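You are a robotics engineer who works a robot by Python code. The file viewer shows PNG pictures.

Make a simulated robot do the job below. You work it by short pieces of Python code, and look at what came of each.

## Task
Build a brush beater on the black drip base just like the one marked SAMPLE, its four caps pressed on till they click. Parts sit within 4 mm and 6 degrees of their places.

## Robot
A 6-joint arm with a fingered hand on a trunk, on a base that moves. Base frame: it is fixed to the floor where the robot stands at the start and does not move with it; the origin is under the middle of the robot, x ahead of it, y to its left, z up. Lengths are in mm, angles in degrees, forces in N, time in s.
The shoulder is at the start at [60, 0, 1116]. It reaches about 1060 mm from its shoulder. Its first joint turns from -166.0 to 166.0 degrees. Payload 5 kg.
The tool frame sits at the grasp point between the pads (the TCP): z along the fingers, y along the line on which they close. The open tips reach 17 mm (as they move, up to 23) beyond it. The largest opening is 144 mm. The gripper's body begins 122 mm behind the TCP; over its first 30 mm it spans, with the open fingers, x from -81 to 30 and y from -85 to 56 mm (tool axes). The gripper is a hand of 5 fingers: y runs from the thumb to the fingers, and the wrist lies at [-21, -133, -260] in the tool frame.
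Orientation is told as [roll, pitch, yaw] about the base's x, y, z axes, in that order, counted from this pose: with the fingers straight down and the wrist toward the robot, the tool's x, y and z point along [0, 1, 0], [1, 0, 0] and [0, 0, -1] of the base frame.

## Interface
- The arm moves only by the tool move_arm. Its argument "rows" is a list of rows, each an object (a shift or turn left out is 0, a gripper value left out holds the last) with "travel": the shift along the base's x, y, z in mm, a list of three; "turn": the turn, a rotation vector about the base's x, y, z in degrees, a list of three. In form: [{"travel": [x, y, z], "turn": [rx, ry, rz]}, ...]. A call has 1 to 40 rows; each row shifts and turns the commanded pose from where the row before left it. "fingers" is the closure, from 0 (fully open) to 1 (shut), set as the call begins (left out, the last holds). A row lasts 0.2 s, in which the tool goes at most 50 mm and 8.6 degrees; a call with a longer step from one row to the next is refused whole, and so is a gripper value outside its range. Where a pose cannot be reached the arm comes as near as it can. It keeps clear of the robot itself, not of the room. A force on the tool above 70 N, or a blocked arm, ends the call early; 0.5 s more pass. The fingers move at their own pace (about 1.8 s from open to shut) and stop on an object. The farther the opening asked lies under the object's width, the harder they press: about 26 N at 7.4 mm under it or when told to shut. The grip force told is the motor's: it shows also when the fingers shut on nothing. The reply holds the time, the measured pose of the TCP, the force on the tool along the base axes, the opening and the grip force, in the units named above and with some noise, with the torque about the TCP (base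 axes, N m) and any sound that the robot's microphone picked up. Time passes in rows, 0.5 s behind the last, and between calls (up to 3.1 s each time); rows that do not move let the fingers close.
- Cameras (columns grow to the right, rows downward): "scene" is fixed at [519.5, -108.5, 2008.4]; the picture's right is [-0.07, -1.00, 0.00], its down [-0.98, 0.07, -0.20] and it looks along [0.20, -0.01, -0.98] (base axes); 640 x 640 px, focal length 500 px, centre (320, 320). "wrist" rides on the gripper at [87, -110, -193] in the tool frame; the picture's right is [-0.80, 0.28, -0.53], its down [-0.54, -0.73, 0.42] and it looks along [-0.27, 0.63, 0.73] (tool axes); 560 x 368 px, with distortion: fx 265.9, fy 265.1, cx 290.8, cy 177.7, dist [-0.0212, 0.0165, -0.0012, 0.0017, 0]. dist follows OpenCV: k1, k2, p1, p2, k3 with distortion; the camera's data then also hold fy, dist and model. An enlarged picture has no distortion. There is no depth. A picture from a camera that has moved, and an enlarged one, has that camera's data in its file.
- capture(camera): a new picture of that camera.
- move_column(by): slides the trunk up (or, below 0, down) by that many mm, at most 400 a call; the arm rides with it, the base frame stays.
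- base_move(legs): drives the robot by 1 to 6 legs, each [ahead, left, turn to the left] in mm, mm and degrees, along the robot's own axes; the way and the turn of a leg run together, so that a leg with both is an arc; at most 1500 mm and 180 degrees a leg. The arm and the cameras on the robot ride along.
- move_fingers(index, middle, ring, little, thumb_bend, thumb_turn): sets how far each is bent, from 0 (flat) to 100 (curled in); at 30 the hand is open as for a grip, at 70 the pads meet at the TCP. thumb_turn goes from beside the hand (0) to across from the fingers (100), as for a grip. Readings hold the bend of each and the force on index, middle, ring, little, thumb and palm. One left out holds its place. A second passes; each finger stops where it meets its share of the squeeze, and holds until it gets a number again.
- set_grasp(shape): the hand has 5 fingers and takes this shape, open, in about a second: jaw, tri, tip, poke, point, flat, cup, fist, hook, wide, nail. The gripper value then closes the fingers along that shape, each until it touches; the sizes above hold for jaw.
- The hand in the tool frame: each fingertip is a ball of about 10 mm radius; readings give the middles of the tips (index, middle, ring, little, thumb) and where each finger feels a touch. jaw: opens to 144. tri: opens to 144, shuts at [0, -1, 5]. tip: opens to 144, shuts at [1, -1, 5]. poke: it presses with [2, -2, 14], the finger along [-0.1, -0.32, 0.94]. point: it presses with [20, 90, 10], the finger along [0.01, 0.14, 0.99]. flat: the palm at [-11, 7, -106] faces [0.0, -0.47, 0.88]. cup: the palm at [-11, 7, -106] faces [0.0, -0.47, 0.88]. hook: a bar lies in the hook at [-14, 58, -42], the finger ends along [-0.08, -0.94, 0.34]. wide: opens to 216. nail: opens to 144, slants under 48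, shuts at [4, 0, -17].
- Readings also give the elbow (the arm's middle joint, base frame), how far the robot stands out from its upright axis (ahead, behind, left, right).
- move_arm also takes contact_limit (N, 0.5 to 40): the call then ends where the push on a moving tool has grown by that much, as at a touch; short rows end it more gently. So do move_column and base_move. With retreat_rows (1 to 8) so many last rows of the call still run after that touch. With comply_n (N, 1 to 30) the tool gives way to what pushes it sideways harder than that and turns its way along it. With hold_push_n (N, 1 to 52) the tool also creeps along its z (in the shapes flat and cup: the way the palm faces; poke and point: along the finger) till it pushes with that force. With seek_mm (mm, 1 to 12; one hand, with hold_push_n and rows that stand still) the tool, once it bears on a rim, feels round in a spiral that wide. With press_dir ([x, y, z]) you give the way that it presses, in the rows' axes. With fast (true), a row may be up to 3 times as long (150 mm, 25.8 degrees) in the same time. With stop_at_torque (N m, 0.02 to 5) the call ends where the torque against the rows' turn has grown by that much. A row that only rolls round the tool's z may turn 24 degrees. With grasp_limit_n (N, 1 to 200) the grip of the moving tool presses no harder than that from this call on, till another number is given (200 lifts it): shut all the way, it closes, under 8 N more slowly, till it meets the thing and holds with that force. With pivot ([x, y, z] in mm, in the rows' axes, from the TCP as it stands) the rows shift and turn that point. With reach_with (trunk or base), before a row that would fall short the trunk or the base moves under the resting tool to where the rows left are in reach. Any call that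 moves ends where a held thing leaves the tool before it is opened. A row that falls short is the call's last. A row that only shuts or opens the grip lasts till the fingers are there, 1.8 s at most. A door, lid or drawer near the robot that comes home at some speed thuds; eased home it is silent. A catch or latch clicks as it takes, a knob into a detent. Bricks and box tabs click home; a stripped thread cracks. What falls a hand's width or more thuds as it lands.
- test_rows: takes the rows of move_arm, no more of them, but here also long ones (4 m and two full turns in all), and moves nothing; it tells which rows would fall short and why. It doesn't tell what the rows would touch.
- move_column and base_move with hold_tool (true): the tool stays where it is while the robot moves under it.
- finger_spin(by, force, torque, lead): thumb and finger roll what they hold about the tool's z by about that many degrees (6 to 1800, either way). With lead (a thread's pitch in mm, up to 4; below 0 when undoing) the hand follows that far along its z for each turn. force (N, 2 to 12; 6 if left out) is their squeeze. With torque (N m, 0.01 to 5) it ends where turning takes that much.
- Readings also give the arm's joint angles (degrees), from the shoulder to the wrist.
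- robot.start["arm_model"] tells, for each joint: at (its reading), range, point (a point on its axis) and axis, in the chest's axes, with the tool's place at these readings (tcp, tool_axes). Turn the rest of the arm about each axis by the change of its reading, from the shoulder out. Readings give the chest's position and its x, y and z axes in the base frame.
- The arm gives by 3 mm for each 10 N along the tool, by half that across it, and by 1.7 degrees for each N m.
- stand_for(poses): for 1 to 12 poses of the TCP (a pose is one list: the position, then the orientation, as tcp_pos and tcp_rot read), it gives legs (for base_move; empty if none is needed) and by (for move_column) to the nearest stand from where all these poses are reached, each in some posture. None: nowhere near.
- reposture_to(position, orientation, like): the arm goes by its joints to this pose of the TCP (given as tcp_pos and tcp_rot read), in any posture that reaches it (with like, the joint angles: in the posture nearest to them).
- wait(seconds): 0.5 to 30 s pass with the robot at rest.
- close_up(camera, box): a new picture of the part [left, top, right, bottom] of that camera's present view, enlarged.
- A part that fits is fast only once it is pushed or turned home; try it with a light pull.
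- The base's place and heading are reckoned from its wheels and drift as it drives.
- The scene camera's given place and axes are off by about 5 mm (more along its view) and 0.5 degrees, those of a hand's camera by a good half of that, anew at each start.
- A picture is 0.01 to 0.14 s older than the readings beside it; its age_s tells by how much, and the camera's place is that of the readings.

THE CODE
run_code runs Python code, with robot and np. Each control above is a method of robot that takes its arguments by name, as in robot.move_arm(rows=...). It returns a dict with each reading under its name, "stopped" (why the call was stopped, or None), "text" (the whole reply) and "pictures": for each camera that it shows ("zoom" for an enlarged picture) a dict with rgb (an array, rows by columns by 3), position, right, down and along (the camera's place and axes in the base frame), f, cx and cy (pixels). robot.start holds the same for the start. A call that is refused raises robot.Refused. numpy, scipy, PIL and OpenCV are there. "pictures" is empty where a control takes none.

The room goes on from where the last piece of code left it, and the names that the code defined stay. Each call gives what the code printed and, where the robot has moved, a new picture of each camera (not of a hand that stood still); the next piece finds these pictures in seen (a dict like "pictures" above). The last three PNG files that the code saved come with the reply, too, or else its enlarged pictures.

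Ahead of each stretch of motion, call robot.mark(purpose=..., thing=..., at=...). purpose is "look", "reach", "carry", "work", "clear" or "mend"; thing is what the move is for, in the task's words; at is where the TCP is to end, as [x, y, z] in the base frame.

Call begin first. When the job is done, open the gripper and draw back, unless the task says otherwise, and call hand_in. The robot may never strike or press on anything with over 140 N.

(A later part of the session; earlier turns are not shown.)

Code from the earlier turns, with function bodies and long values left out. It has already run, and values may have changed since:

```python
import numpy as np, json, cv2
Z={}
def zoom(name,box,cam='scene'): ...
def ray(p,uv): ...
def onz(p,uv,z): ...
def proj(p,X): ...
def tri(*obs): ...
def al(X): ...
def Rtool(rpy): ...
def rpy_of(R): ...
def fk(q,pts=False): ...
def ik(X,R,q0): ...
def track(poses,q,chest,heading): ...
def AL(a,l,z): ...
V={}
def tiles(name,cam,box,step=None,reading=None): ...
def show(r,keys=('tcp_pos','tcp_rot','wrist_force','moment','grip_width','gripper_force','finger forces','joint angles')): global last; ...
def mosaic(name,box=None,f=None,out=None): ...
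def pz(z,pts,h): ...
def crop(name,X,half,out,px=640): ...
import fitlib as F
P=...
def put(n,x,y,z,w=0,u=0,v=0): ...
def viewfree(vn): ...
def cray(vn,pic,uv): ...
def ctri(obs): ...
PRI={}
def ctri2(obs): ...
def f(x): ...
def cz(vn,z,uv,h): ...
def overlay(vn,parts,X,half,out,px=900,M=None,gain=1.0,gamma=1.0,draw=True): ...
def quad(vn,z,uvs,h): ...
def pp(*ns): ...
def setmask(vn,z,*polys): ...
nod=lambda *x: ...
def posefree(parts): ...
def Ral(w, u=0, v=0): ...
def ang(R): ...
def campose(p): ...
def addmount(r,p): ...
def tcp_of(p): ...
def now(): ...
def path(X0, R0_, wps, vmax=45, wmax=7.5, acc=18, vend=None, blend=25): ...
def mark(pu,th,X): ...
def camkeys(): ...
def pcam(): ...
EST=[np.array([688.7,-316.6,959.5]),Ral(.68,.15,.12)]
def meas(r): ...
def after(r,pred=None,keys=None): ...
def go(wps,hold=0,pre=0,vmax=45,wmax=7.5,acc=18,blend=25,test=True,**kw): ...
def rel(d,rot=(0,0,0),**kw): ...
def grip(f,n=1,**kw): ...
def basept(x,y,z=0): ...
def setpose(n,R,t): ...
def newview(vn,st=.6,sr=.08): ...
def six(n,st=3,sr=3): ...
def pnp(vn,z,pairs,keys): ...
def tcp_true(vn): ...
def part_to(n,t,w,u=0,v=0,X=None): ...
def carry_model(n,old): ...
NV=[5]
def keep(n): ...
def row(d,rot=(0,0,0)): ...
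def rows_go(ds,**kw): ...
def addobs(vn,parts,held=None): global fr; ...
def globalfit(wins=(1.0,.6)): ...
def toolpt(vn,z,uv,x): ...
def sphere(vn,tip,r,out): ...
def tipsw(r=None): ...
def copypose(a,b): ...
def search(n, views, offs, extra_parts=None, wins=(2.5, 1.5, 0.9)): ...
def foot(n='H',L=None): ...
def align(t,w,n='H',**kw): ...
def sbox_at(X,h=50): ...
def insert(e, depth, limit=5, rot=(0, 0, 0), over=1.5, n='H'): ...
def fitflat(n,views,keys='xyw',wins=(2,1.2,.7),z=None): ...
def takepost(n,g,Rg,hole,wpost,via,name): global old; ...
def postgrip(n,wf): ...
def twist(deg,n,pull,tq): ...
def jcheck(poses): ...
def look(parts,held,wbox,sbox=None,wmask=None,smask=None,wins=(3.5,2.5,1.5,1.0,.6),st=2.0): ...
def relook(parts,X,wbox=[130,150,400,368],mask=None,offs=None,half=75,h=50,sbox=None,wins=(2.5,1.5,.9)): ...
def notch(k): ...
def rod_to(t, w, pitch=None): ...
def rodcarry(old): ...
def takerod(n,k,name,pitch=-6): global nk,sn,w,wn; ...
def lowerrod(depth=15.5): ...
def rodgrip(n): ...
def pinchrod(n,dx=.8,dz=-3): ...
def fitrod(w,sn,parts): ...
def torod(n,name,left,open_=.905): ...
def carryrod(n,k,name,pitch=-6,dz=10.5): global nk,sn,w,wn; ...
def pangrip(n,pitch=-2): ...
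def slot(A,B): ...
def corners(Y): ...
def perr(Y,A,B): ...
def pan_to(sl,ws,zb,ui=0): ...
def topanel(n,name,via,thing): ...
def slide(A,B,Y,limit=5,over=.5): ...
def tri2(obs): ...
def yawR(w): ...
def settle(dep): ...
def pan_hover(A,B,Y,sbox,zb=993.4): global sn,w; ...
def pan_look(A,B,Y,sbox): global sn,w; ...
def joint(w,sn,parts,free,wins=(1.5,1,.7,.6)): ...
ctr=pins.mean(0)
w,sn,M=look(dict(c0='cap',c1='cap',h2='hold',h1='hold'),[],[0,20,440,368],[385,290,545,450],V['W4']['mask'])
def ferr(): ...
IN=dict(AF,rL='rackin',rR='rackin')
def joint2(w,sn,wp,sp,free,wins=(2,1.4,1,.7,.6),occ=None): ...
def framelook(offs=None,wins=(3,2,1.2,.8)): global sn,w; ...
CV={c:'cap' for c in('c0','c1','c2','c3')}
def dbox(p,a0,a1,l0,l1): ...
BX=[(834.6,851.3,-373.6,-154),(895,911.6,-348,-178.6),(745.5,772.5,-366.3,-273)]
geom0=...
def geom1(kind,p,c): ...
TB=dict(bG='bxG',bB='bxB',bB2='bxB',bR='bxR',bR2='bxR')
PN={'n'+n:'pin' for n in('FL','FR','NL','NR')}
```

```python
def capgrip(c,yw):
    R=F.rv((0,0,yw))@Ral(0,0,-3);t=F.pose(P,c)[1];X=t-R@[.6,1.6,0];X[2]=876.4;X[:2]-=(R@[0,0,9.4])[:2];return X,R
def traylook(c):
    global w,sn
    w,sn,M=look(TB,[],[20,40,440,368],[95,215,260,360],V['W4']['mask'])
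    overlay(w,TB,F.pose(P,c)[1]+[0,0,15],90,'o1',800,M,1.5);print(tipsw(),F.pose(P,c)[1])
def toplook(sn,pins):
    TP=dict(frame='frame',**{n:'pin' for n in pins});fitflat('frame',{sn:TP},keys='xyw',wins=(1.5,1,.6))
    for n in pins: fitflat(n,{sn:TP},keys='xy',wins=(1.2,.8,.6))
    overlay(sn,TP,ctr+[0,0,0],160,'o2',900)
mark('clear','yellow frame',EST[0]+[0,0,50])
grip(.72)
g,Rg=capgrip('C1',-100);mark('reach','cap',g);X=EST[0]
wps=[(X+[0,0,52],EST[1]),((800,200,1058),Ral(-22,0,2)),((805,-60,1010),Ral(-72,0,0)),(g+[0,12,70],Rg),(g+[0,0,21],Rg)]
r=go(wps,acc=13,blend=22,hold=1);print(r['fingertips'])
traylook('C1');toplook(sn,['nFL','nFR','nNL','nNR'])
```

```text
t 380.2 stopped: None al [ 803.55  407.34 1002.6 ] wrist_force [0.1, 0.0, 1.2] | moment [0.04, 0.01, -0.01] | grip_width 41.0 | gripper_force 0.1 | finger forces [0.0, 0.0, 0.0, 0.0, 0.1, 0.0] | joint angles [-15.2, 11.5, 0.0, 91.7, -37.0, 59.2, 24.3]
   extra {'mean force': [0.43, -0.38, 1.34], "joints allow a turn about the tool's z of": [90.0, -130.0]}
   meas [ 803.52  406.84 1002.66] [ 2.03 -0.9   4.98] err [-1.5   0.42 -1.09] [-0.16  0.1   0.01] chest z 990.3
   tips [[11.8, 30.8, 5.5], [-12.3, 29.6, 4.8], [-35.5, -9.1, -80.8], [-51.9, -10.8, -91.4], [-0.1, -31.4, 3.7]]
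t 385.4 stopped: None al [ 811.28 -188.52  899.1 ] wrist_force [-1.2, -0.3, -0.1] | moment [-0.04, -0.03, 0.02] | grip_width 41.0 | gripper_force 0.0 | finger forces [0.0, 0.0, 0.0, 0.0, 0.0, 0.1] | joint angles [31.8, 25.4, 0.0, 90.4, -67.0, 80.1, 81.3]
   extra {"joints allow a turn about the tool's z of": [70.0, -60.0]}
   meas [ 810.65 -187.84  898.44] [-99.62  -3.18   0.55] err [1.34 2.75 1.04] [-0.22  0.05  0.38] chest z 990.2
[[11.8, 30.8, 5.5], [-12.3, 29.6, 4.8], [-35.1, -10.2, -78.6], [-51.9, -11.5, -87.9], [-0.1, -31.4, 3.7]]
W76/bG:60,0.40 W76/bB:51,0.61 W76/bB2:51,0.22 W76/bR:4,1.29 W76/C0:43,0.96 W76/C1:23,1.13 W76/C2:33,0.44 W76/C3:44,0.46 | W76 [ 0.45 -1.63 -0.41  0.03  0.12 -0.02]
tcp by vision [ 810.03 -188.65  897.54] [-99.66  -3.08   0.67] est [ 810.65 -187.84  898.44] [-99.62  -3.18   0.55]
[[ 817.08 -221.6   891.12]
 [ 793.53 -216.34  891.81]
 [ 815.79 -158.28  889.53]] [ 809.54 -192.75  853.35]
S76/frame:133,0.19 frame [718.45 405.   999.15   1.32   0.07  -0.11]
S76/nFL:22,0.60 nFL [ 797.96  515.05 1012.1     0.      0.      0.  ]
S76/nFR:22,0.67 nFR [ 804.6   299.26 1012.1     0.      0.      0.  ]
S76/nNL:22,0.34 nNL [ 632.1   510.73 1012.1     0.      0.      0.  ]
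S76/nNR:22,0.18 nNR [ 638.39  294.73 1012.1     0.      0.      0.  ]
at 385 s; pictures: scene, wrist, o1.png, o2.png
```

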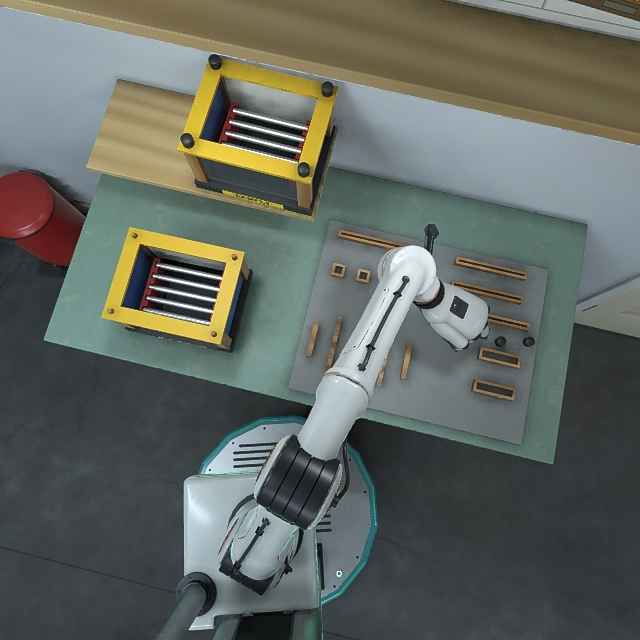

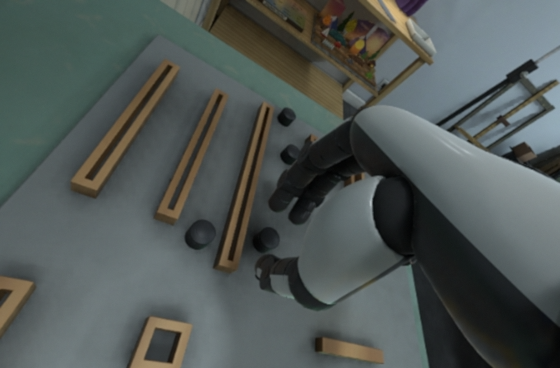

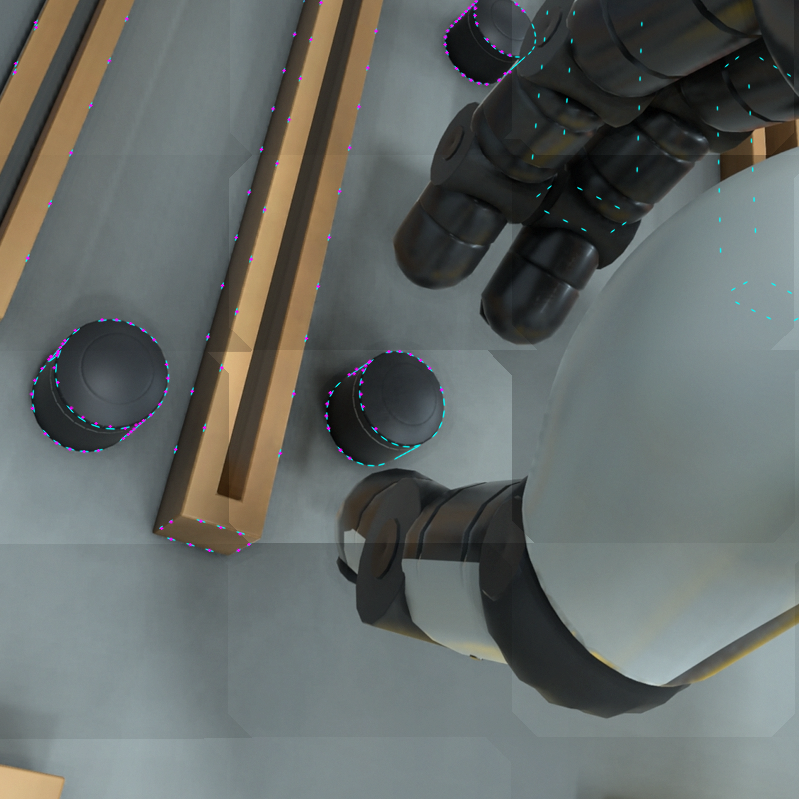

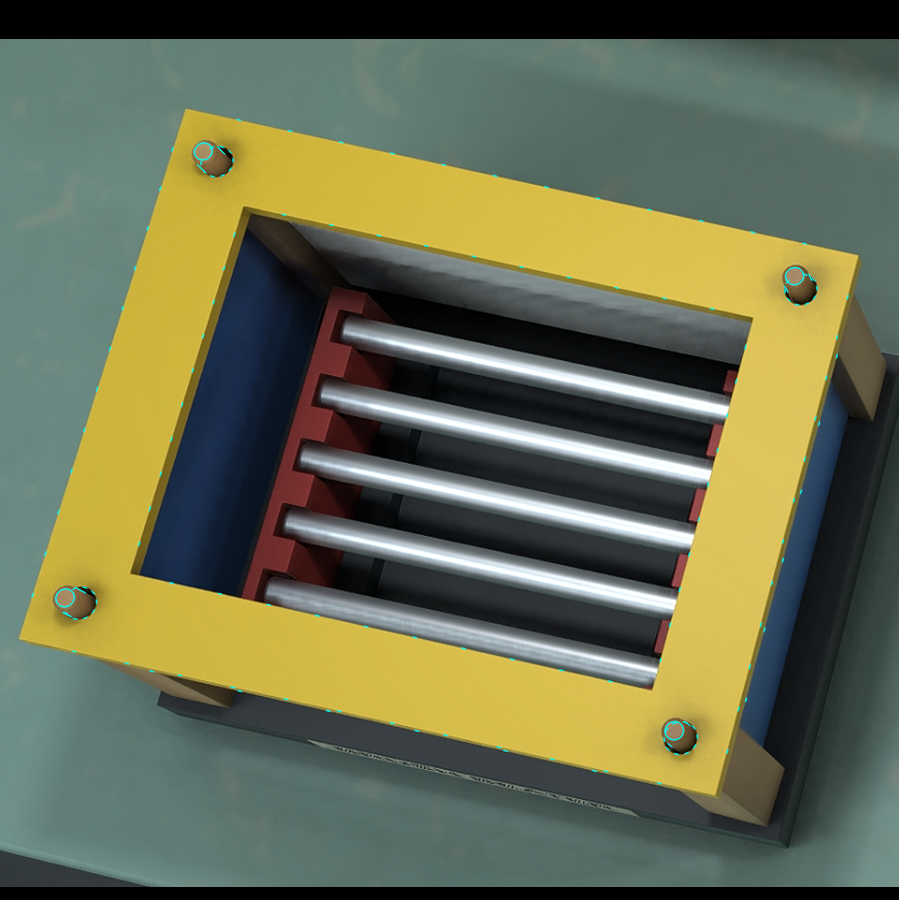

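```python
def takecap(c,yw,op=.8):
    global w,sn,CT
    g,Rg=capgrip(c,yw)
    r=go([(g+[0,0,11],Rg),(g,Rg)],acc=4,blend=3,contact_limit=4,fingers=op);print(r['fingertips'],r.get('touch'))
    if r['stopped']: return False
    r=grip(1.0,n=2);print(r.get('touch'))
    TB2={k:v for k,v in TB.items() if k!=c}
    w,sn,M=look(TB2,[],[60,60,440,368],None,V['W4']['mask'])
    copypose('H',c);V[w]['mask']=V['W4']['mask']
    overlay(w,dict(H='cap2'),F.pose(P,c)[1]+[0,0,12],30,'o1',800,None,2.2,.8)
    CT=EST[1].T@(F.pose(P,'H')[1]-EST[0]);print('cap bottom in tool',CT);return True
takecap('C1',-100)
print(V['W4']['mask'])
```

```text
t 387.0 stopped: None al [ 809.1  -190.26  876.3 ] wrist_force [-0.1, 0.1, 0.0] | moment [0.03, 0.01, 0.02] | grip_width 28.3 | gripper_force 0.2 | finger forces [0.1, 0.1, 0.1, 0.0, 0.1, 0.0] | joint angles [32.2, 26.5, 0.0, 91.6, -66.7, 77.5, 84.3]
   extra {"joints allow a turn about the tool's z of": [80.0, -60.0]}
   meas [ 809.66 -190.83  876.81] [-100.11   -3.13    0.14] err [ 0.35 -0.25  0.41] [-0.18 -0.39 -0.1 ] chest z 990.2
[[12.3, 23.9, 6.2], [-12.9, 24.1, 5.3], [-34.8, -9.7, -77.6], [-51.6, -10.6, -87.8], [0.2, -24.9, 3.9]] None
t 388.3 stopped: None al [ 808.94 -190.41  876.2 ] wrist_force [-0.8, -0.5, 0.6] | moment [0.0, -0.01, 0.01] | grip_width 12.3 | gripper_force 26.2 | finger forces [11.7, 10.2, 0.1, 0.0, 22.6, 0.1] | joint angles [32.3, 26.6, 0.0, 91.6, -66.7, 77.5, 84.3]
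   extra {'mean force': [0.04, 0.23, 0.92], 'touch': [[8.3, 9.5, 5.4], [-6.9, 9.8, 5.3], None, None, [-0.9, -8.0, 4.7]], "joints allow a turn about the tool's z of": [80.0, -60.0]}
   meas [ 809.54 -191.03  876.7 ] [-100.17   -3.02    0.18] err [ 0.05 -0.31  0.1 ] [ 0.02 -0.16 -0.11] chest z 990.2
   tips [[13.1, 15.8, 5.6], [-13.1, 14.5, 4.4], [-34.9, -9.9, -84.6], [-51.0, -10.5, -92.9], [-1.4, -16.4, 2.8]]
[[8.3, 9.5, 5.4], [-6.9, 9.8, 5.3], None, None, [-0.9, -8.0, 4.7]]
W77/bG:60,0.46 W77/bB:51,0.78 W77/bB2:44,0.27 W77/bR:8,0.80 W77/C0:43,0.79 W77/C2:32,0.54 W77/C3:44,0.47 | W77 [-0.82 -0.71 -0.98 -0.01  0.1  -0.03]
tcp by vision [ 808.94 -192.32  876.42] [-100.17   -2.94    0.21] est [ 809.51 -190.87  876.65] [-100.11   -3.03    0.26]
cap bottom in tool [ 0.54 -0.87 23.06]
[[(-0.07439429999096273, 0.046201110307178425), (-0.033333151866012954, 0.011005840485792905), (0.0018621179553725627, -0.01832355103202836), (0.025325631169629576, -0.08871409067479939), (0.06052090099101509, -0.1004458472819279), (0.21303373688368568, -0.22362929165677722), (0.27755839822289247, -0.2764221963888555), (1.1163789956325807, -0.288153952995984), (1.1163789956325807, 1.084461570038051), (0.41247359920487026, 1.084461570038051), (0.41247359920487026, 0.3042997556640056), (0.13091144063378612, 0.45094671325311186), (0.013593874562501069, 0.3981538085210336), (-0.1154554481159125, 0.3218973905746983), (-0.1154554481159125, 0.2632386075390558), (-0.05679666508026997, 0.22569698639624455), (0.03705738777675808, 0.23390921602123452), (0.06052090099101509, 0.17173090600345345), (-0.06852842168739848, 0.0989940150392567)]]
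at 388 s; pictures: scene, wrist, o1.png
```

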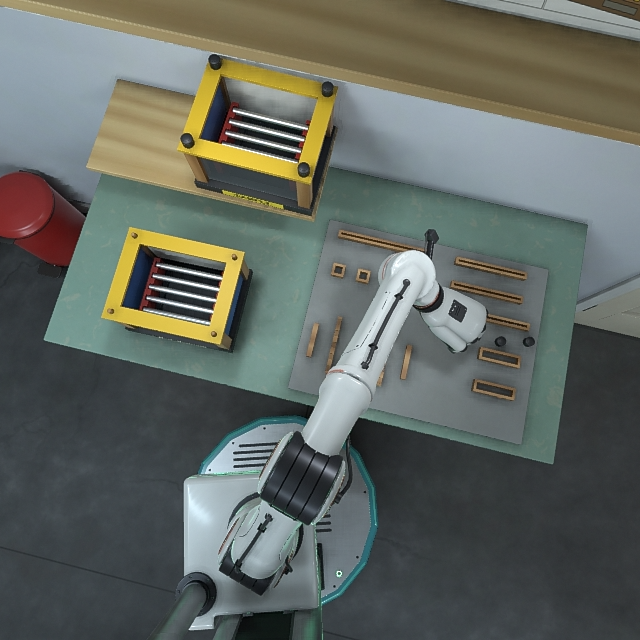

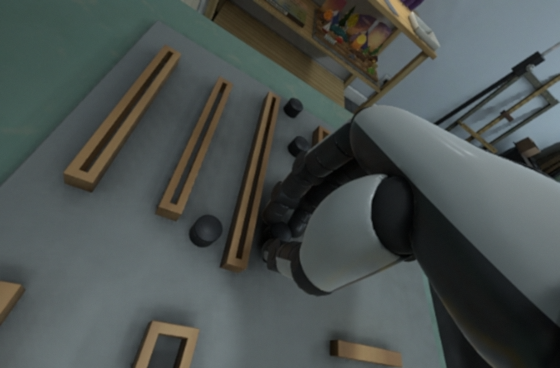

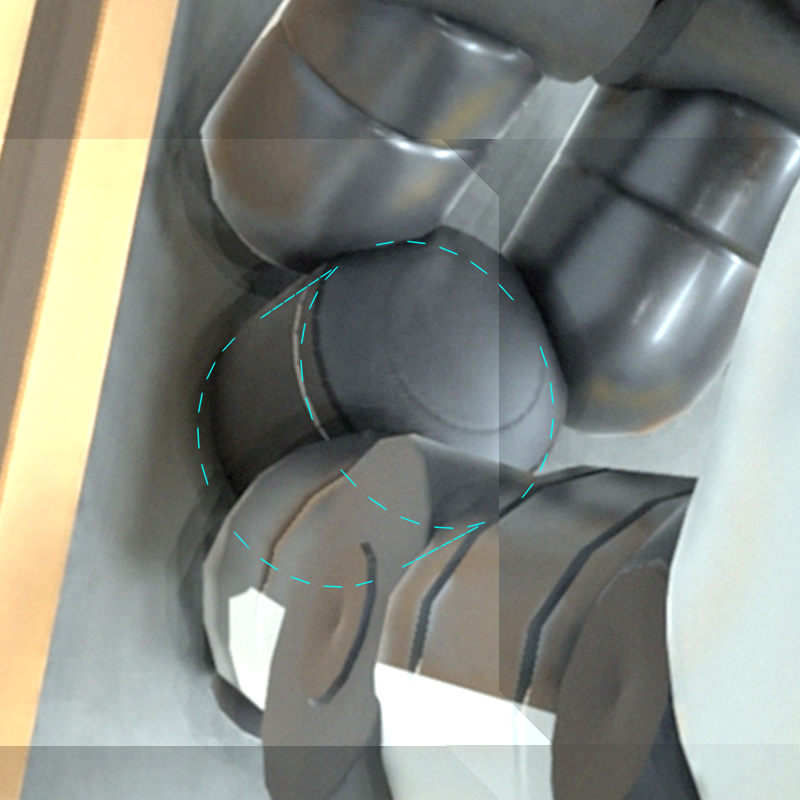

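```python
q=Z['o1'];nrm=lambda L:[((x+.5-q['cx'])/q['f'],(y+.5-q['cy'])/q['f']) for x,y in L]
MC=[nrm([(190,560),(228,480),(325,425),(410,415),(535,455),(700,455),(800,800),(190,800)]),nrm([(185,130),(200,215),(255,270),(310,290),(440,245),(490,150),(300,0)]),nrm([(485,255),(530,335),(548,395),(600,410),(800,400),(800,0),(560,130)])]
MCAP=V['W4']['mask']+MC
def fitcap(w,keys='xy',out='o1',extra={}):
    V[w]['mask']=MC;p0=[P['H.'+k] for k in F.POSE];res=[]
    for d in[(0,0),(1,0),(-1,0),(0,1),(0,-1),(1,1),(-1,-1),(1,-1),(-1,1)]:
        put('H',*p0);P['H.x']+=d[0];P['H.y']+=d[1];six('H',3,2)
        for win in(1.6,1.1,.7):
            M=F.measure(P,V,{w:dict(H='cap2')},win);F.solve(P,V,M,['H.'+k for k in keys],PRI,it=3,c=win*1.5)
        res.append((sum(np.exp(-(F.resid(P,V,m)/1.5)**2).sum() for m in M),[P['H.'+k] for k in F.POSE],M))
    res.sort(key=lambda a:-a[0]);print([(round(a[0],1),np.round(a[1][:2],1).tolist()) for a in res[:5]]);put('H',*res[0][1]);M=res[0][2];print(F.report(P,V,M));pp('H')
    overlay(w,dict(extra,H='cap2'),F.pose(P,'H')[1]+[0,0,8],30,out,800,M,2.0,.8);print('cap bottom in tool',EST[1].T@(F.pose(P,'H')[1]-EST[0]))
fitcap(w)
```

```text
[(8.4, [808.6, -194.8]), (7.9, [810.1, -193.1]), (7.1, [810.1, -193.1]), (7.0, [810.1, -193.1]), (6.9, [809.7, -193.5])]
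W77/H:10,0.47
H [ 808.65 -194.78  853.35    0.      0.      0.  ]
cap bottom in tool [ 0.02  1.28 23.17]
at 388 s; pictures: o1.png
```

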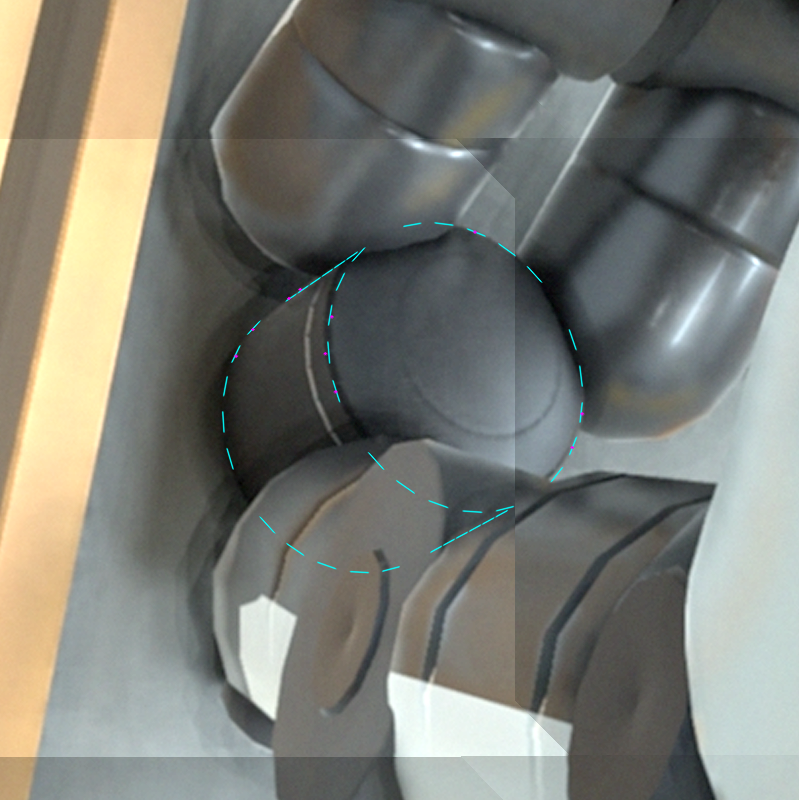

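```python
def cap_to(t,yw=None):
    RH,tH=F.pose(P,'H');ax=RH[:,2];c=np.cross(ax,[0,0,1]);D=F.rv(np.degrees(c))
    if yw is not None: D=F.rv((0,0,yw-ang(D@EST[1])[0]))@D
    return np.array(t,float)+D@(EST[0]-tH),D@EST[1]
def caplook(pin,done=()):
    global w,sn
    old=list(EST);LP=dict(frame='frame',**{n:'pin' for n in PN if n not in done and n!=pin})
    LP.update({k:v for k,v in IN.items() if k in('rL','rR','k0','k1','k2','k3','k4')});OC=dict(white='long',blL='short',blR='short');LP.update(OC)
    w,sn,M=look(LP,[],[20,60,440,368],sbox_at(F.pose(P,pin)[1]),MCAP);carry_model('H',old)
    overlay(w,LP,F.pose(P,pin)[1],130,'o2',800,M,1.2)
    pr=F.pose(P,'H')[1].copy();fitcap(w,extra={pin:'pin'});print('fit - carried',F.pose(P,'H')[1]-pr)
    print('cap - pin top',F.pose(P,'H')[1]-F.pose(P,pin)[1])
    overlay(sn,{pin:'pin','H':'cap2'},F.pose(P,pin)[1]+[0,0,5],35,'o3',600,None,1.3)
def carrycap(pin,yw,via,done=()):
    t=F.pose(P,pin)[1];e=cap_to(t+[0,0,4],yw);X=EST[0];old=list(EST);y0=ang(EST[1])[0]
    mark('carry','cap',e[0]-[0,0,17])
    Ry=lambda f:F.rv((0,0,(y0-yw)*(1-f)))@e[1]
    wps=[(X+[0,0,45],EST[1])]+[(p,Ry(f)) for p,f in via]+[(e[0]+[0,-8,26],e[1]),e]
    r=go(wps,acc=11,blend=22,hold=2);carry_model('H',old);print(r['fingertips'],r.get('touch'))
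    if r['stopped'] is None: caplook(pin,done)
carrycap('nFR',-45,[((808,-40,1010),.4),((806,170,1066),.85)])
```

```text
t 392.9 stopped: None al [ 803.69  302.05 1039.1 ] wrist_force [0.7, -0.3, -0.7] | moment [0.02, 0.01, -0.03] | grip_width 10.8 | gripper_force 25.5 | finger forces [13.6, 9.8, 0.1, 0.0, 24.4, 0.1] | joint angles [-16.4, 10.2, 0.0, 90.8, -66.9, 88.2, 62.7]
   extra {'mean force': [-0.31, 0.09, -0.18], 'touch': [[8.1, 9.1, 5.6], [-7.4, 9.5, 4.1], None, None, [0.7, -7.5, 4.0]], "joints allow a turn about the tool's z of": [60.0, -170.0]}
   meas [ 803.07  301.56 1038.66] [-44.66  -2.09  -2.31] err [ 0.32  0.66 -0.51] [-0.25 -0.01  0.33] chest z 989.6
[[13.4, 14.6, 6.2], [-13.1, 14.5, 4.4], [-35.0, -5.7, -93.1], [-50.9, -7.8, -100.4], [-0.5, -16.0, 3.9]] [[8.1, 9.1, 5.6], [-7.4, 9.5, 4.1], None, None, [0.7, -7.5, 4.0]]
W78/frame:32,0.42 W78/rR:55,0.55 W78/k2:4,0.93 W78/k3:10,0.53 W78/k4:20,0.35 | W78 [ 1.8  -0.54 -0.53  0.11  0.02 -0.2 ]
tcp by vision [ 803.67  300.78 1037.41] [-44.83  -1.91  -2.25] est [ 802.91  301.23 1038.92] [-44.83  -1.97  -2.3 ]
[(10.3, [805.6, 299.2]), (10.2, [805.6, 299.2]), (10.2, [805.6, 299.2]), (10.2, [805.6, 299.2]), (10.2, [805.6, 299.2])]
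W78/H:13,0.34
H [ 805.64  299.21 1014.34   55.34   -0.06    0.05]
cap bottom in tool [ 0.18  1.32 23.17]
fit - carried [0.14 0.08 0.  ]
cap - pin top [ 1.04 -0.05  2.24]
at 393 s; pictures: scene, wrist, o2.png, o1.png, o3.png
```

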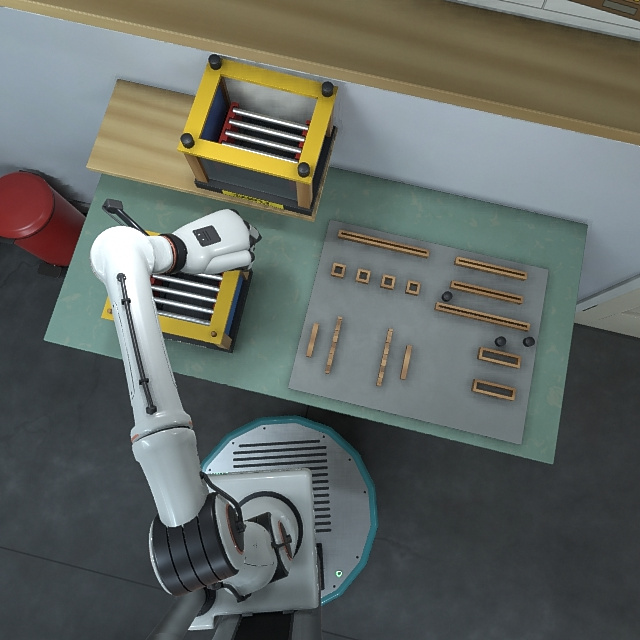

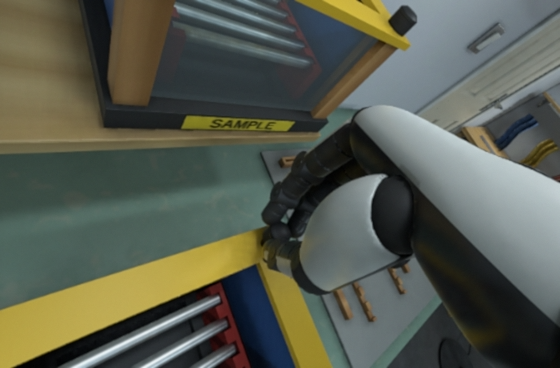

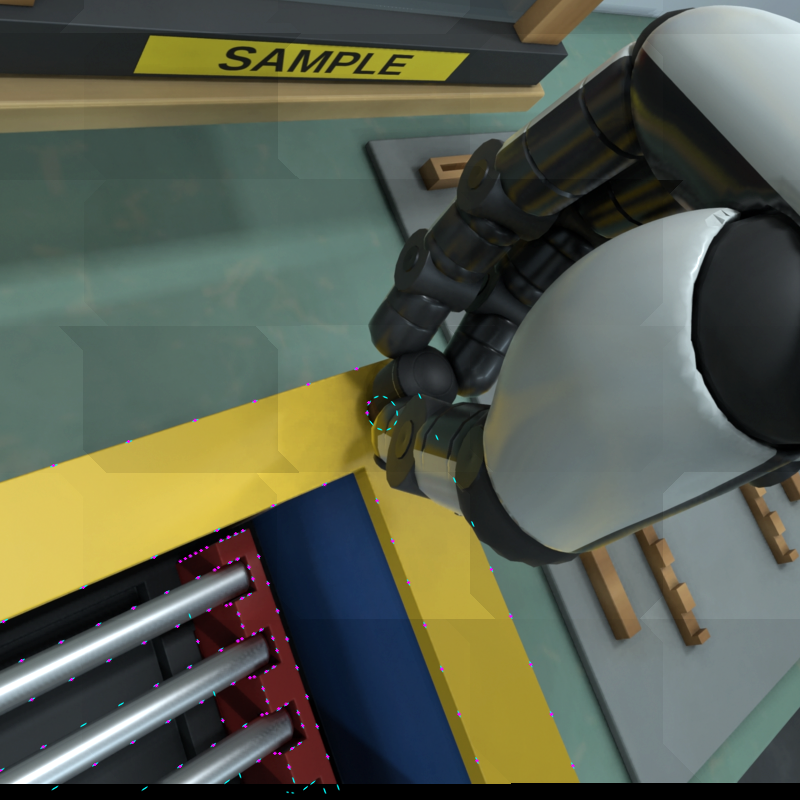

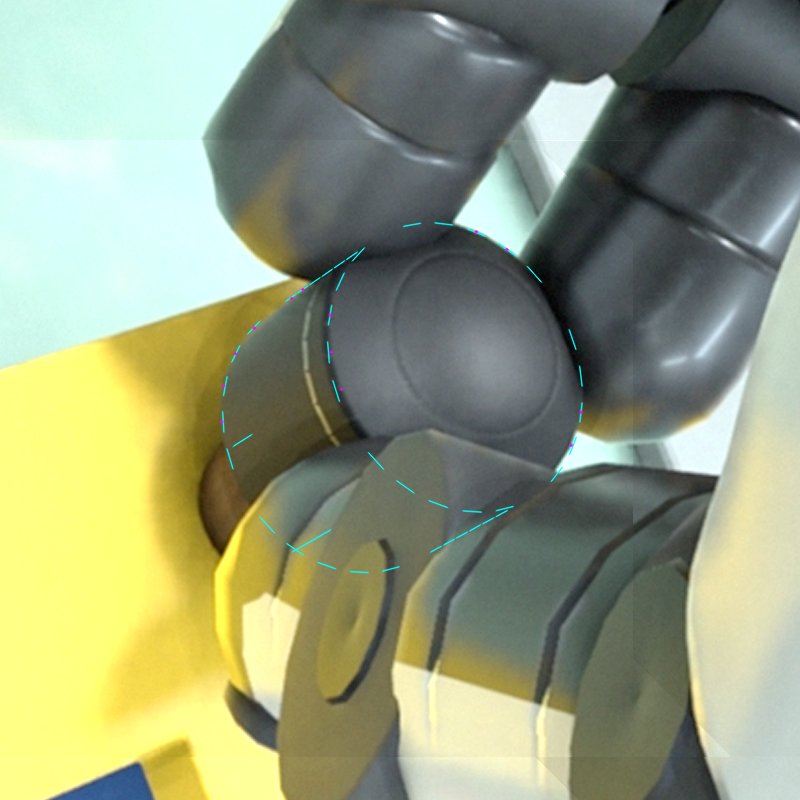

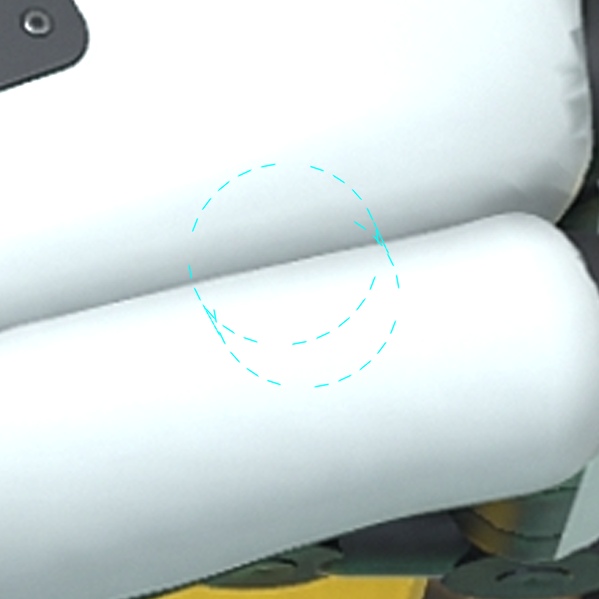

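```python
def lowercap(pin,limit=4,over=1.0):
    old=list(EST);e=F.pose(P,'H')[1]-F.pose(P,pin)[1];rem=P['H.z']-P['frame.z']+over
    ds=[[-e[0],-e[1],-.2]];rem-=.2;st=[.8,1.5,2,2.5]
    while rem>1e-6:
        d=min(st.pop(0) if st else 2,rem);ds.append([0,0,-d]);rem-=d
    r=rows_go(ds,contact_limit=limit);carry_model('H',old);print('cap bottom over frame %.1f'%(P['H.z']-P['frame.z']),r['fingertips'],r.get('touch'));print(r['text'][-300:]);return r
r=lowercap('nFR')
```

```text
t 395.3 stopped: None al [ 801.99  300.15 1024.  ] wrist_force [0.7, 0.3, 1.4] | moment [-0.02, 0.0, 0.0] | grip_width 10.9 | gripper_force 26.4 | finger forces [15.1, 8.8, 0.1, 0.0, 24.2, 0.0] | joint angles [-16.4, 10.2, 0.0, 92.9, -66.6, 86.2, 65.0]
   extra {'touch': [[8.7, 8.7, 5.8], [-7.9, 9.8, 5.3], None, None, [0.8, -7.9, 4.9]], "joints allow a turn about the tool's z of": [70.0, -180.0]}
   meas [ 802.55  300.44 1023.74] [-44.74  -2.07  -2.34] err [-0.08 -0.39  2.52] [-0.17 -0.08  0.09] chest z 989.6
cap bottom over frame 1.5 [[12.4, 13.6, 5.6], [-13.1, 14.5, 4.4], [-35.0, -5.7, -93.1], [-50.9, -7.8, -100.4], [-0.5, -15.3, 3.9]] [[8.7, 8.7, 5.8], [-7.9, 9.8, 5.3], None, None, [0.8, -7.9, 4.9]]
 allow a turn about the tool's z of: [70.0, -180.0]
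trunk travel left (down, up): [-400.0, 190.0]
robot x, y, heading: [219.3, 18.7, 0.3]
stands out: [690.0, 319.0, 319.0, 319.0]
chest position: [218.3, 22.9, 989.6]
chest axes: [[1.0, -0.0026, -0.0009], [0.0026, 1.0, -0.0007], [0.0009, 0.0007, 1.0]]
at 395 s; pictures: scene, wrist
```

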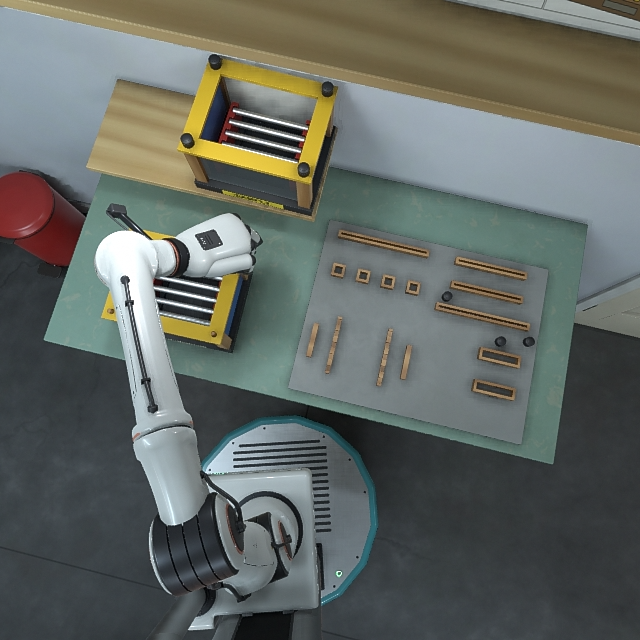

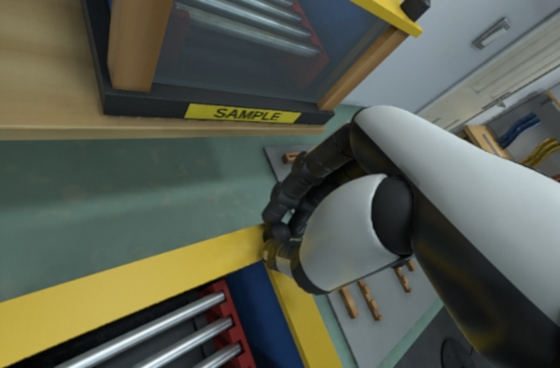

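```python
mark('work','cap',EST[0]-[0,0,2]);old=list(EST)
r=rows_go([[0,0,-1.2]]*7,contact_limit=22);carry_model('H',old);print(r['text'])
```

```text
t 397.0 stopped: None al [ 801.56  301.48 1021.9 ] wrist_force [-0.1, -0.8, 12.7] | moment [0.01, -0.04, 0.01] | grip_width 10.2 | gripper_force 25.8 | finger forces [17.9, 12.2, 0.0, 0.0, 29.5, 0.0] | joint angles [-16.4, 10.2, 0.0, 93.3, -66.5, 85.5, 65.7]
   extra {'touch': [[8.9, 9.1, 6.8], [-7.7, 10.2, 5.5], None, None, [-0.1, -9.5, 5.6]], "joints allow a turn about the tool's z of": [70.0, -180.0], 'heard': 'snap'}
   meas [ 801.61  301.24 1021.77] [-44.66  -1.94  -2.64] err [-0.93  0.79  6.43] [ 0.13 -0.3   0.08] chest z 989.8
time_s: 397.0
tcp_pos: [855.2, 45.0, 1021.9]
tcp_rot: [0.5, -3.3, -62.3]
wrist_force: [-0.1, -0.8, 12.7]
moment: [0.01, -0.04, 0.01]
grip_width: 10.2
gripper_force: 25.8
shape: tri
bend: [68.0, 68.0, 100.0, 100.0, 67.0, 100.0]
finger forces: [17.9, 12.2, 0.0, 0.0, 29.5, 0.0]
fingertips: [[12.4, 13.6, 5.6], [-13.3, 13.4, 4.4], [-35.0, -5.7, -93.1], [-50.9, -7.8, -100.4], [-0.5, -15.3, 3.9]]
touch: [[8.9, 9.1, 6.8], [-7.7, 10.2, 5.5], -, -, [-0.1, -9.5, 5.6]]
joint angles: [-16.4, 10.2, 0.0, 93.3, -66.5, 85.5, 65.7]
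elbow: [375.0, 48.1, 1331.5]
joints allow a turn about the tool's z of: [70.0, -180.0]
trunk travel left (down, up): [-400.0, 190.0]
robot x, y, heading: [219.3, 18.7, 0.2]
stands out: [689.0, 319.0, 319.0, 319.0]
chest position: [217.4, 22.8, 989.8]
chest axes: [[1.0, -0.0026, -0.0003], [0.0026, 1.0, -0.0006], [0.0003, 0.0006, 1.0]]
heard: snap
at 397 s; pictures: scene, wrist
```

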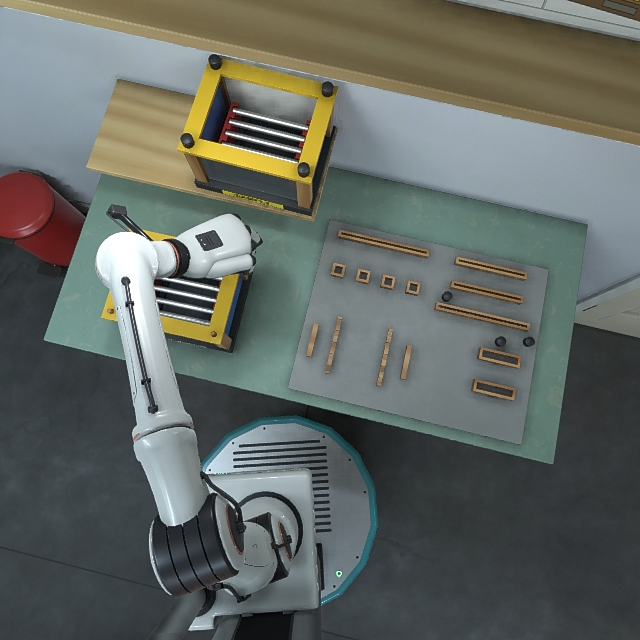

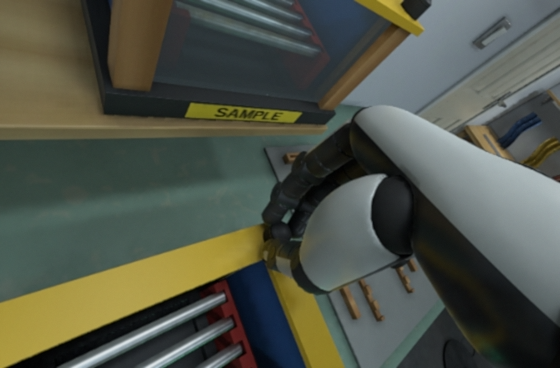

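```python
def pullcap(up,pin):
    global w,sn
    old=list(EST);r=rows_go([[0,0,up*.45],[0,0,up*.35],[0,0,up*.2],[0,0,0],[0,0,0],[0,0,0]]);EST[:]=meas(r);carry_model('H',old)
    print('rose',EST[0][2]-old[0][2],r.get('mean force'),r.get('heard'),r.get('touch'))
    NV[0]+=1;sn=f'S{NV[0]}';tiles(sn,'scene',[95,215,265,360]);copypose('ft','frame');M=search('ft',{sn:dict(ft='frame')},[(0,0,0)],wins=(1.5,1))
    return r
r=pullcap(7,'nFR')
w='Wp1';tiles(w,'wrist',[200,180,360,368]);viewfree(w);overlay(w,{},F.pose(P,'nFR')[1]+[0,0,-5],40,'o1',800,None,1.5,.9)
```

```text
t 398.2 stopped: None al [ 801.78  301.13 1022.8 ] wrist_force [0.9, -0.7, 3.5] | moment [-0.05, -0.12, -0.01] | grip_width 10.5 | gripper_force 26.3 | finger forces [17.1, 10.9, 0.1, 0.0, 23.3, 0.0] | joint angles [-16.4, 10.3, 0.0, 93.0, -66.7, 86.0, 65.3]
   extra {'mean force': [0.45, -0.79, 3.06], 'touch': [[8.3, 9.1, 5.8], [-7.7, 10.4, 5.0], None, None, [-0.1, -9.6, 4.6]], "joints allow a turn about the tool's z of": [70.0, -180.0]}
   meas [ 801.66  301.28 1022.52] [-44.74  -2.1   -2.49] err [ 0.04  0.04 -6.25] [-0.15  0.15 -0.09] chest z 989.4
rose 0.7491846785326288 [0.45, -0.79, 3.06] None [[8.3, 9.1, 5.8], [-7.7, 10.4, 5.0], None, None, [-0.1, -9.6, 4.6]]
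scores [49]
S79/ft:63,0.10
ft [ 718.19  404.59 1000.25    1.3    -0.24    0.08]
  sd [0.22 0.52 1.53 0.05 0.34 0.25]
at 398 s; pictures: scene, wrist, o1.png
```

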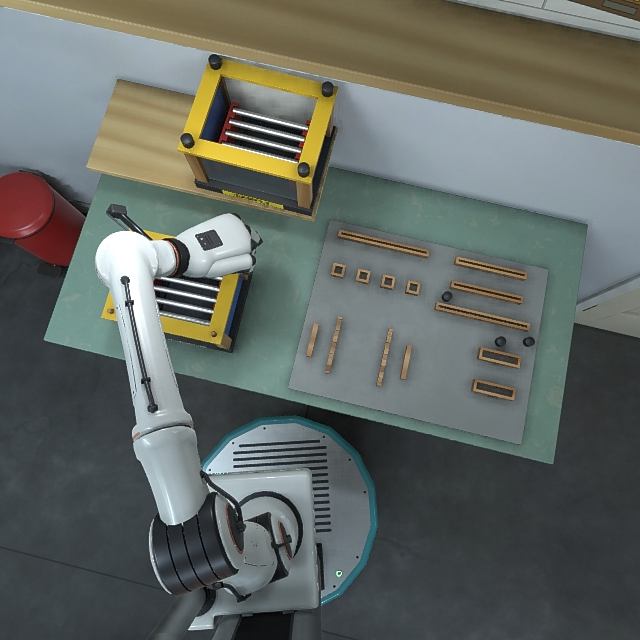

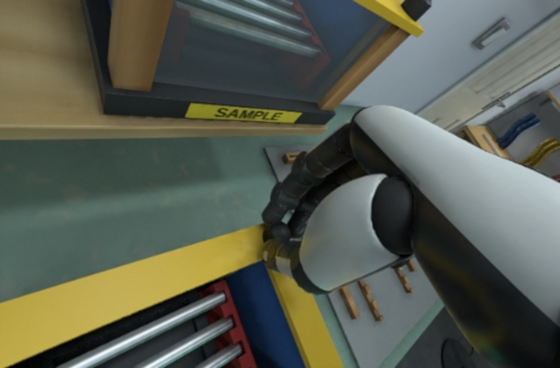

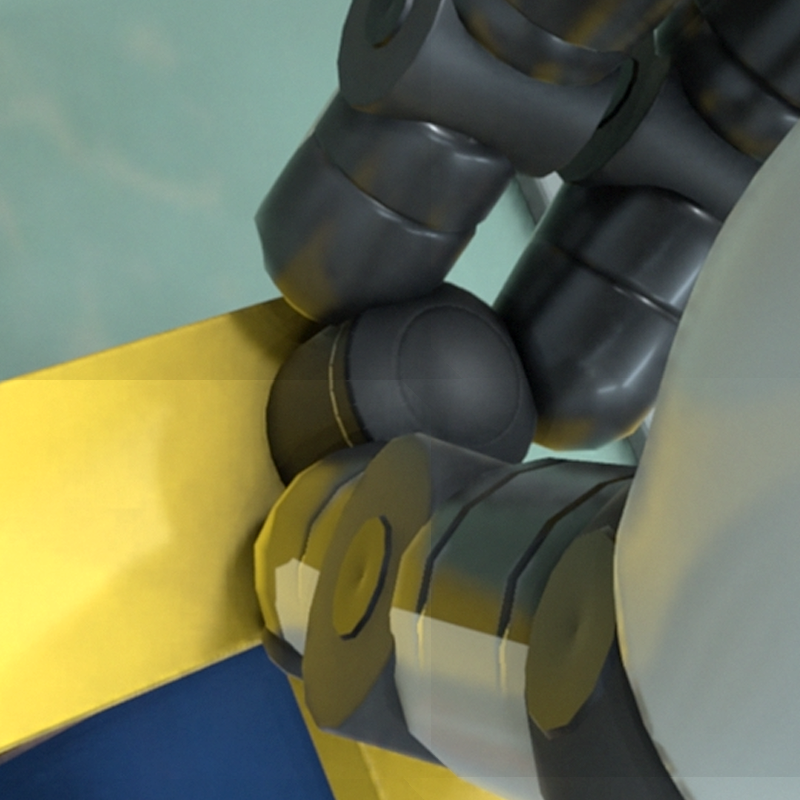

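```python
r=pullcap(5,'nFR')
w='Wp2';tiles(w,'wrist',[200,180,360,368]);viewfree(w);overlay(w,{},F.pose(P,'nFR')[1]+[0,0,-5],40,'o1',800,None,1.5,.9)
```

```text
t 399.5 stopped: None al [ 802.52  301.78 1025.5 ] wrist_force [-0.1, 0.7, -2.9] | moment [-0.03, -0.04, 0.01] | grip_width 10.0 | gripper_force 25.7 | finger forces [15.7, 10.1, 0.0, 0.1, 22.7, 0.1] | joint angles [-16.4, 10.1, 0.0, 92.9, -66.6, 86.3, 64.9]
   extra {'mean force': [0.4, 0.02, -2.85], 'touch': [[9.1, 8.9, 6.5], [-7.4, 8.6, 5.5], None, None, [0.0, -9.0, 3.6]], "joints allow a turn about the tool's z of": [60.0, -180.0]}
   meas [ 802.43  301.33 1024.77] [-44.71  -2.08  -2.36] err [ 0.77  0.06 -2.74] [0.02 0.13 0.04] chest z 989.4
rose 2.2564887083335634 [0.4, 0.02, -2.85] None [[9.1, 8.9, 6.5], [-7.4, 8.6, 5.5], None, None, [0.0, -9.0, 3.6]]
scores [50]
S80/ft:63,0.12
ft [ 718.12  404.56 1000.87    1.23   -0.39   -0.27]
  sd [0.22 0.52 1.51 0.05 0.33 0.25]
at 400 s; pictures: scene, wrist, o1.png
```

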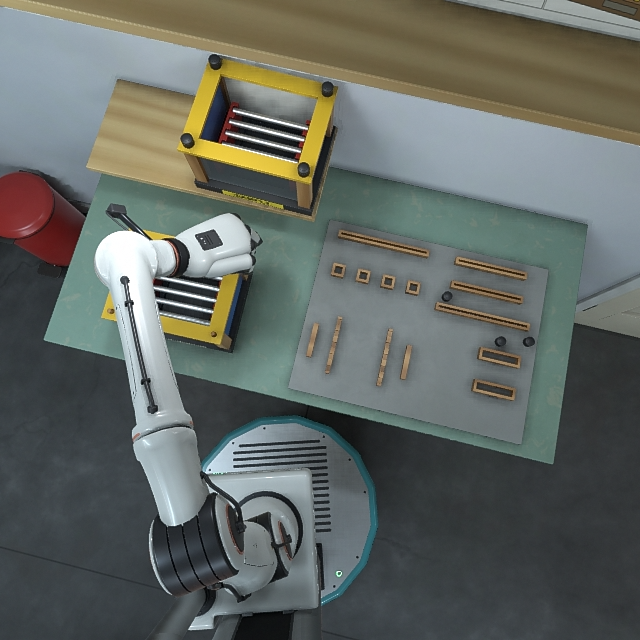

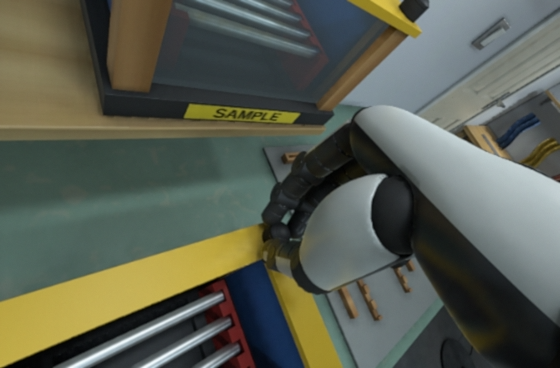

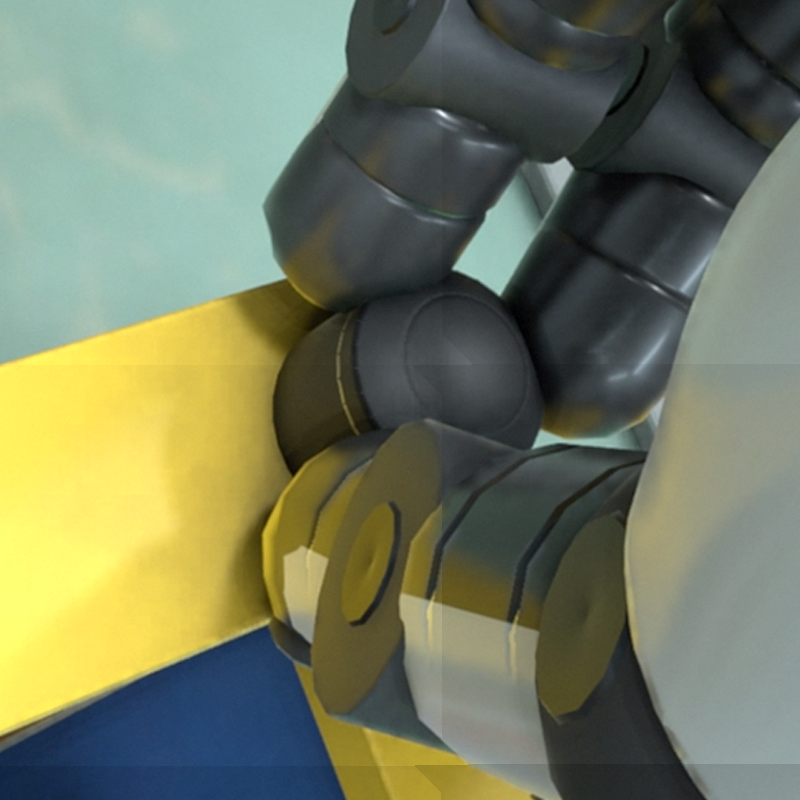

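```python
def nextcap(c,yw,via,pins,done,down=4):
    rows_go([[0,0,-down*.6],[0,0,-down*.4]])
    mark('clear','cap',EST[0]+[0,0,40]);grip(.8)
    g,Rg=capgrip(c,yw);mark('reach','cap',g);X=EST[0];y0=ang(EST[1])[0]
    Ry=lambda f:F.rv((0,0,(y0-yw)*(1-f)))@Rg
    wps=[(X+[0,0,42],EST[1])]+[(p,Ry(f)) for p,f in via]+[(g+[0,12,70],Rg),(g+[0,0,21],Rg)]
    r=go(wps,acc=13,blend=20,hold=1);print(r['fingertips'])
    traylook(c);toplook(sn,pins,done)
def toplook(sn,pins,done=()):
    TP=dict(frame='frame',**{n:'pin' for n in pins});fitflat('frame',{sn:TP},keys='xyw',wins=(1.5,1,.6))
    for n in pins: fitflat(n,{sn:TP},keys='xy',wins=(1.2,.8,.6))
    for n in done:
        k='K'+n[1:]
        if k+'.x' not in P: put(k,P[n+'.x'],P[n+'.y'],P['frame.z'])
        TP[k]='cap2';fitflat(k,{sn:TP},keys='xy',wins=(1.5,1,.7))
    overlay(sn,TP,ctr+[0,0,0],160,'o2',900)
del TB['C1']
nextcap('C2',-75,[((806,120,1060),.3),((802,-150,1000),.85)],['nFL','nNL','nNR'],['nFR'])
```

```text
t 400.1 stopped: None al [ 802.2   299.79 1024.2 ] wrist_force [0.1, 0.0, 0.0] | moment [-0.04, -0.1, -0.02] | grip_width 10.0 | gripper_force 26.2 | finger forces [16.1, 10.3, 0.0, 0.0, 23.3, 0.0] | joint angles [-16.4, 10.2, 0.0, 93.1, -66.6, 86.0, 65.2]
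   extra {'touch': [[8.7, 8.9, 6.0], [-8.6, 8.3, 4.5], None, None, [-0.3, -8.9, 4.4]], "joints allow a turn about the tool's z of": [70.0, -180.0]}
   meas [ 801.59  300.43 1023.69] [-44.7  -2.1  -2.4] err [-0.83 -0.9   2.92] [-0.02 -0.04  0.01] chest z 989.4
t 401.6 stopped: None al [ 801.95  299.61 1023.9 ] wrist_force [-0.1, -0.1, -0.6] | moment [0.03, 0.04, -0.02] | grip_width 28.8 | gripper_force 0.0 | finger forces [0.0, 0.1, 0.1, 0.0, 0.0, 0.0] | joint angles [-16.4, 10.2, 0.0, 93.0, -66.5, 86.1, 65.1]
   extra {'mean force': [0.22, 0.02, 0.09], "joints allow a turn about the tool's z of": [70.0, -180.0]}
   meas [ 801.51  299.77 1023.01] [-44.75  -2.1   -2.3 ] err [-0.09 -0.66 -0.67] [ 0.    0.1  -0.05] chest z 989.4
   tips [[13.0, 24.5, 6.2], [-11.7, 24.4, 5.5], [-34.9, -10.1, -81.6], [-51.0, -11.8, -88.6], [-1.4, -26.0, 4.0]]
t 406.7 stopped: None al [ 796.3  -313.29  898.7 ] wrist_force [-1.3, -0.4, 0.3] | moment [-0.03, 0.0, 0.0] | grip_width 28.7 | gripper_force 0.0 | finger forces [0.0, 0.1, 0.0, 0.0, 0.0, 0.1] | joint angles [47.8, 22.7, 0.0, 94.1, -55.9, 48.0, 60.1]
   extra {"joints allow a turn about the tool's z of": [80.0, -30.0]}
   meas [ 796.52 -313.91  898.18] [-75.07  -2.73  -0.69] err [0.41 0.55 0.78] [ 0.17  0.08 -0.07] chest z 990.6
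[[13.0, 24.5, 6.2], [-11.7, 24.4, 5.5], [-35.1, -10.0, -77.4], [-52.0, -11.5, -89.0], [-0.2, -26.1, 3.8]]
W81/bG:34,0.35 W81/bB:44,0.26 W81/bB2:33,0.47 W81/bR:14,0.45 W81/bR2:22,0.47 W81/C0:30,0.86 | W81 [-0.09 -0.02 -0.71  0.1  -0.09 -0.1 ]
tcp by vision [ 796.71 -314.14  896.64] [-75.14  -2.56  -0.71] est [ 796.32 -314.18  897.79] [-75.04  -2.81  -0.73]
[[ 816.36 -334.77  889.  ]
 [ 792.45 -340.98  889.68]
 [ 790.62 -289.19  889.05]] [ 797.23 -316.32  853.35]
S81/frame:126,0.18 frame [718.56 404.88 999.15   1.34   0.07  -0.11]
S81/nFL:22,0.51 nFL [ 797.93  514.98 1012.1     0.      0.      0.  ]
S81/nNL:22,0.43 nNL [ 631.97  510.77 1012.1     0.      0.      0.  ]
S81/nNR:22,0.17 nNR [ 638.34  294.75 1012.1     0.      0.      0.  ]
S81/KFR:36,0.20 KFR [804.24 299.65 999.15   0.     0.     0.  ]
at 407 s; pictures: scene, wrist, o1.png, o2.png
```

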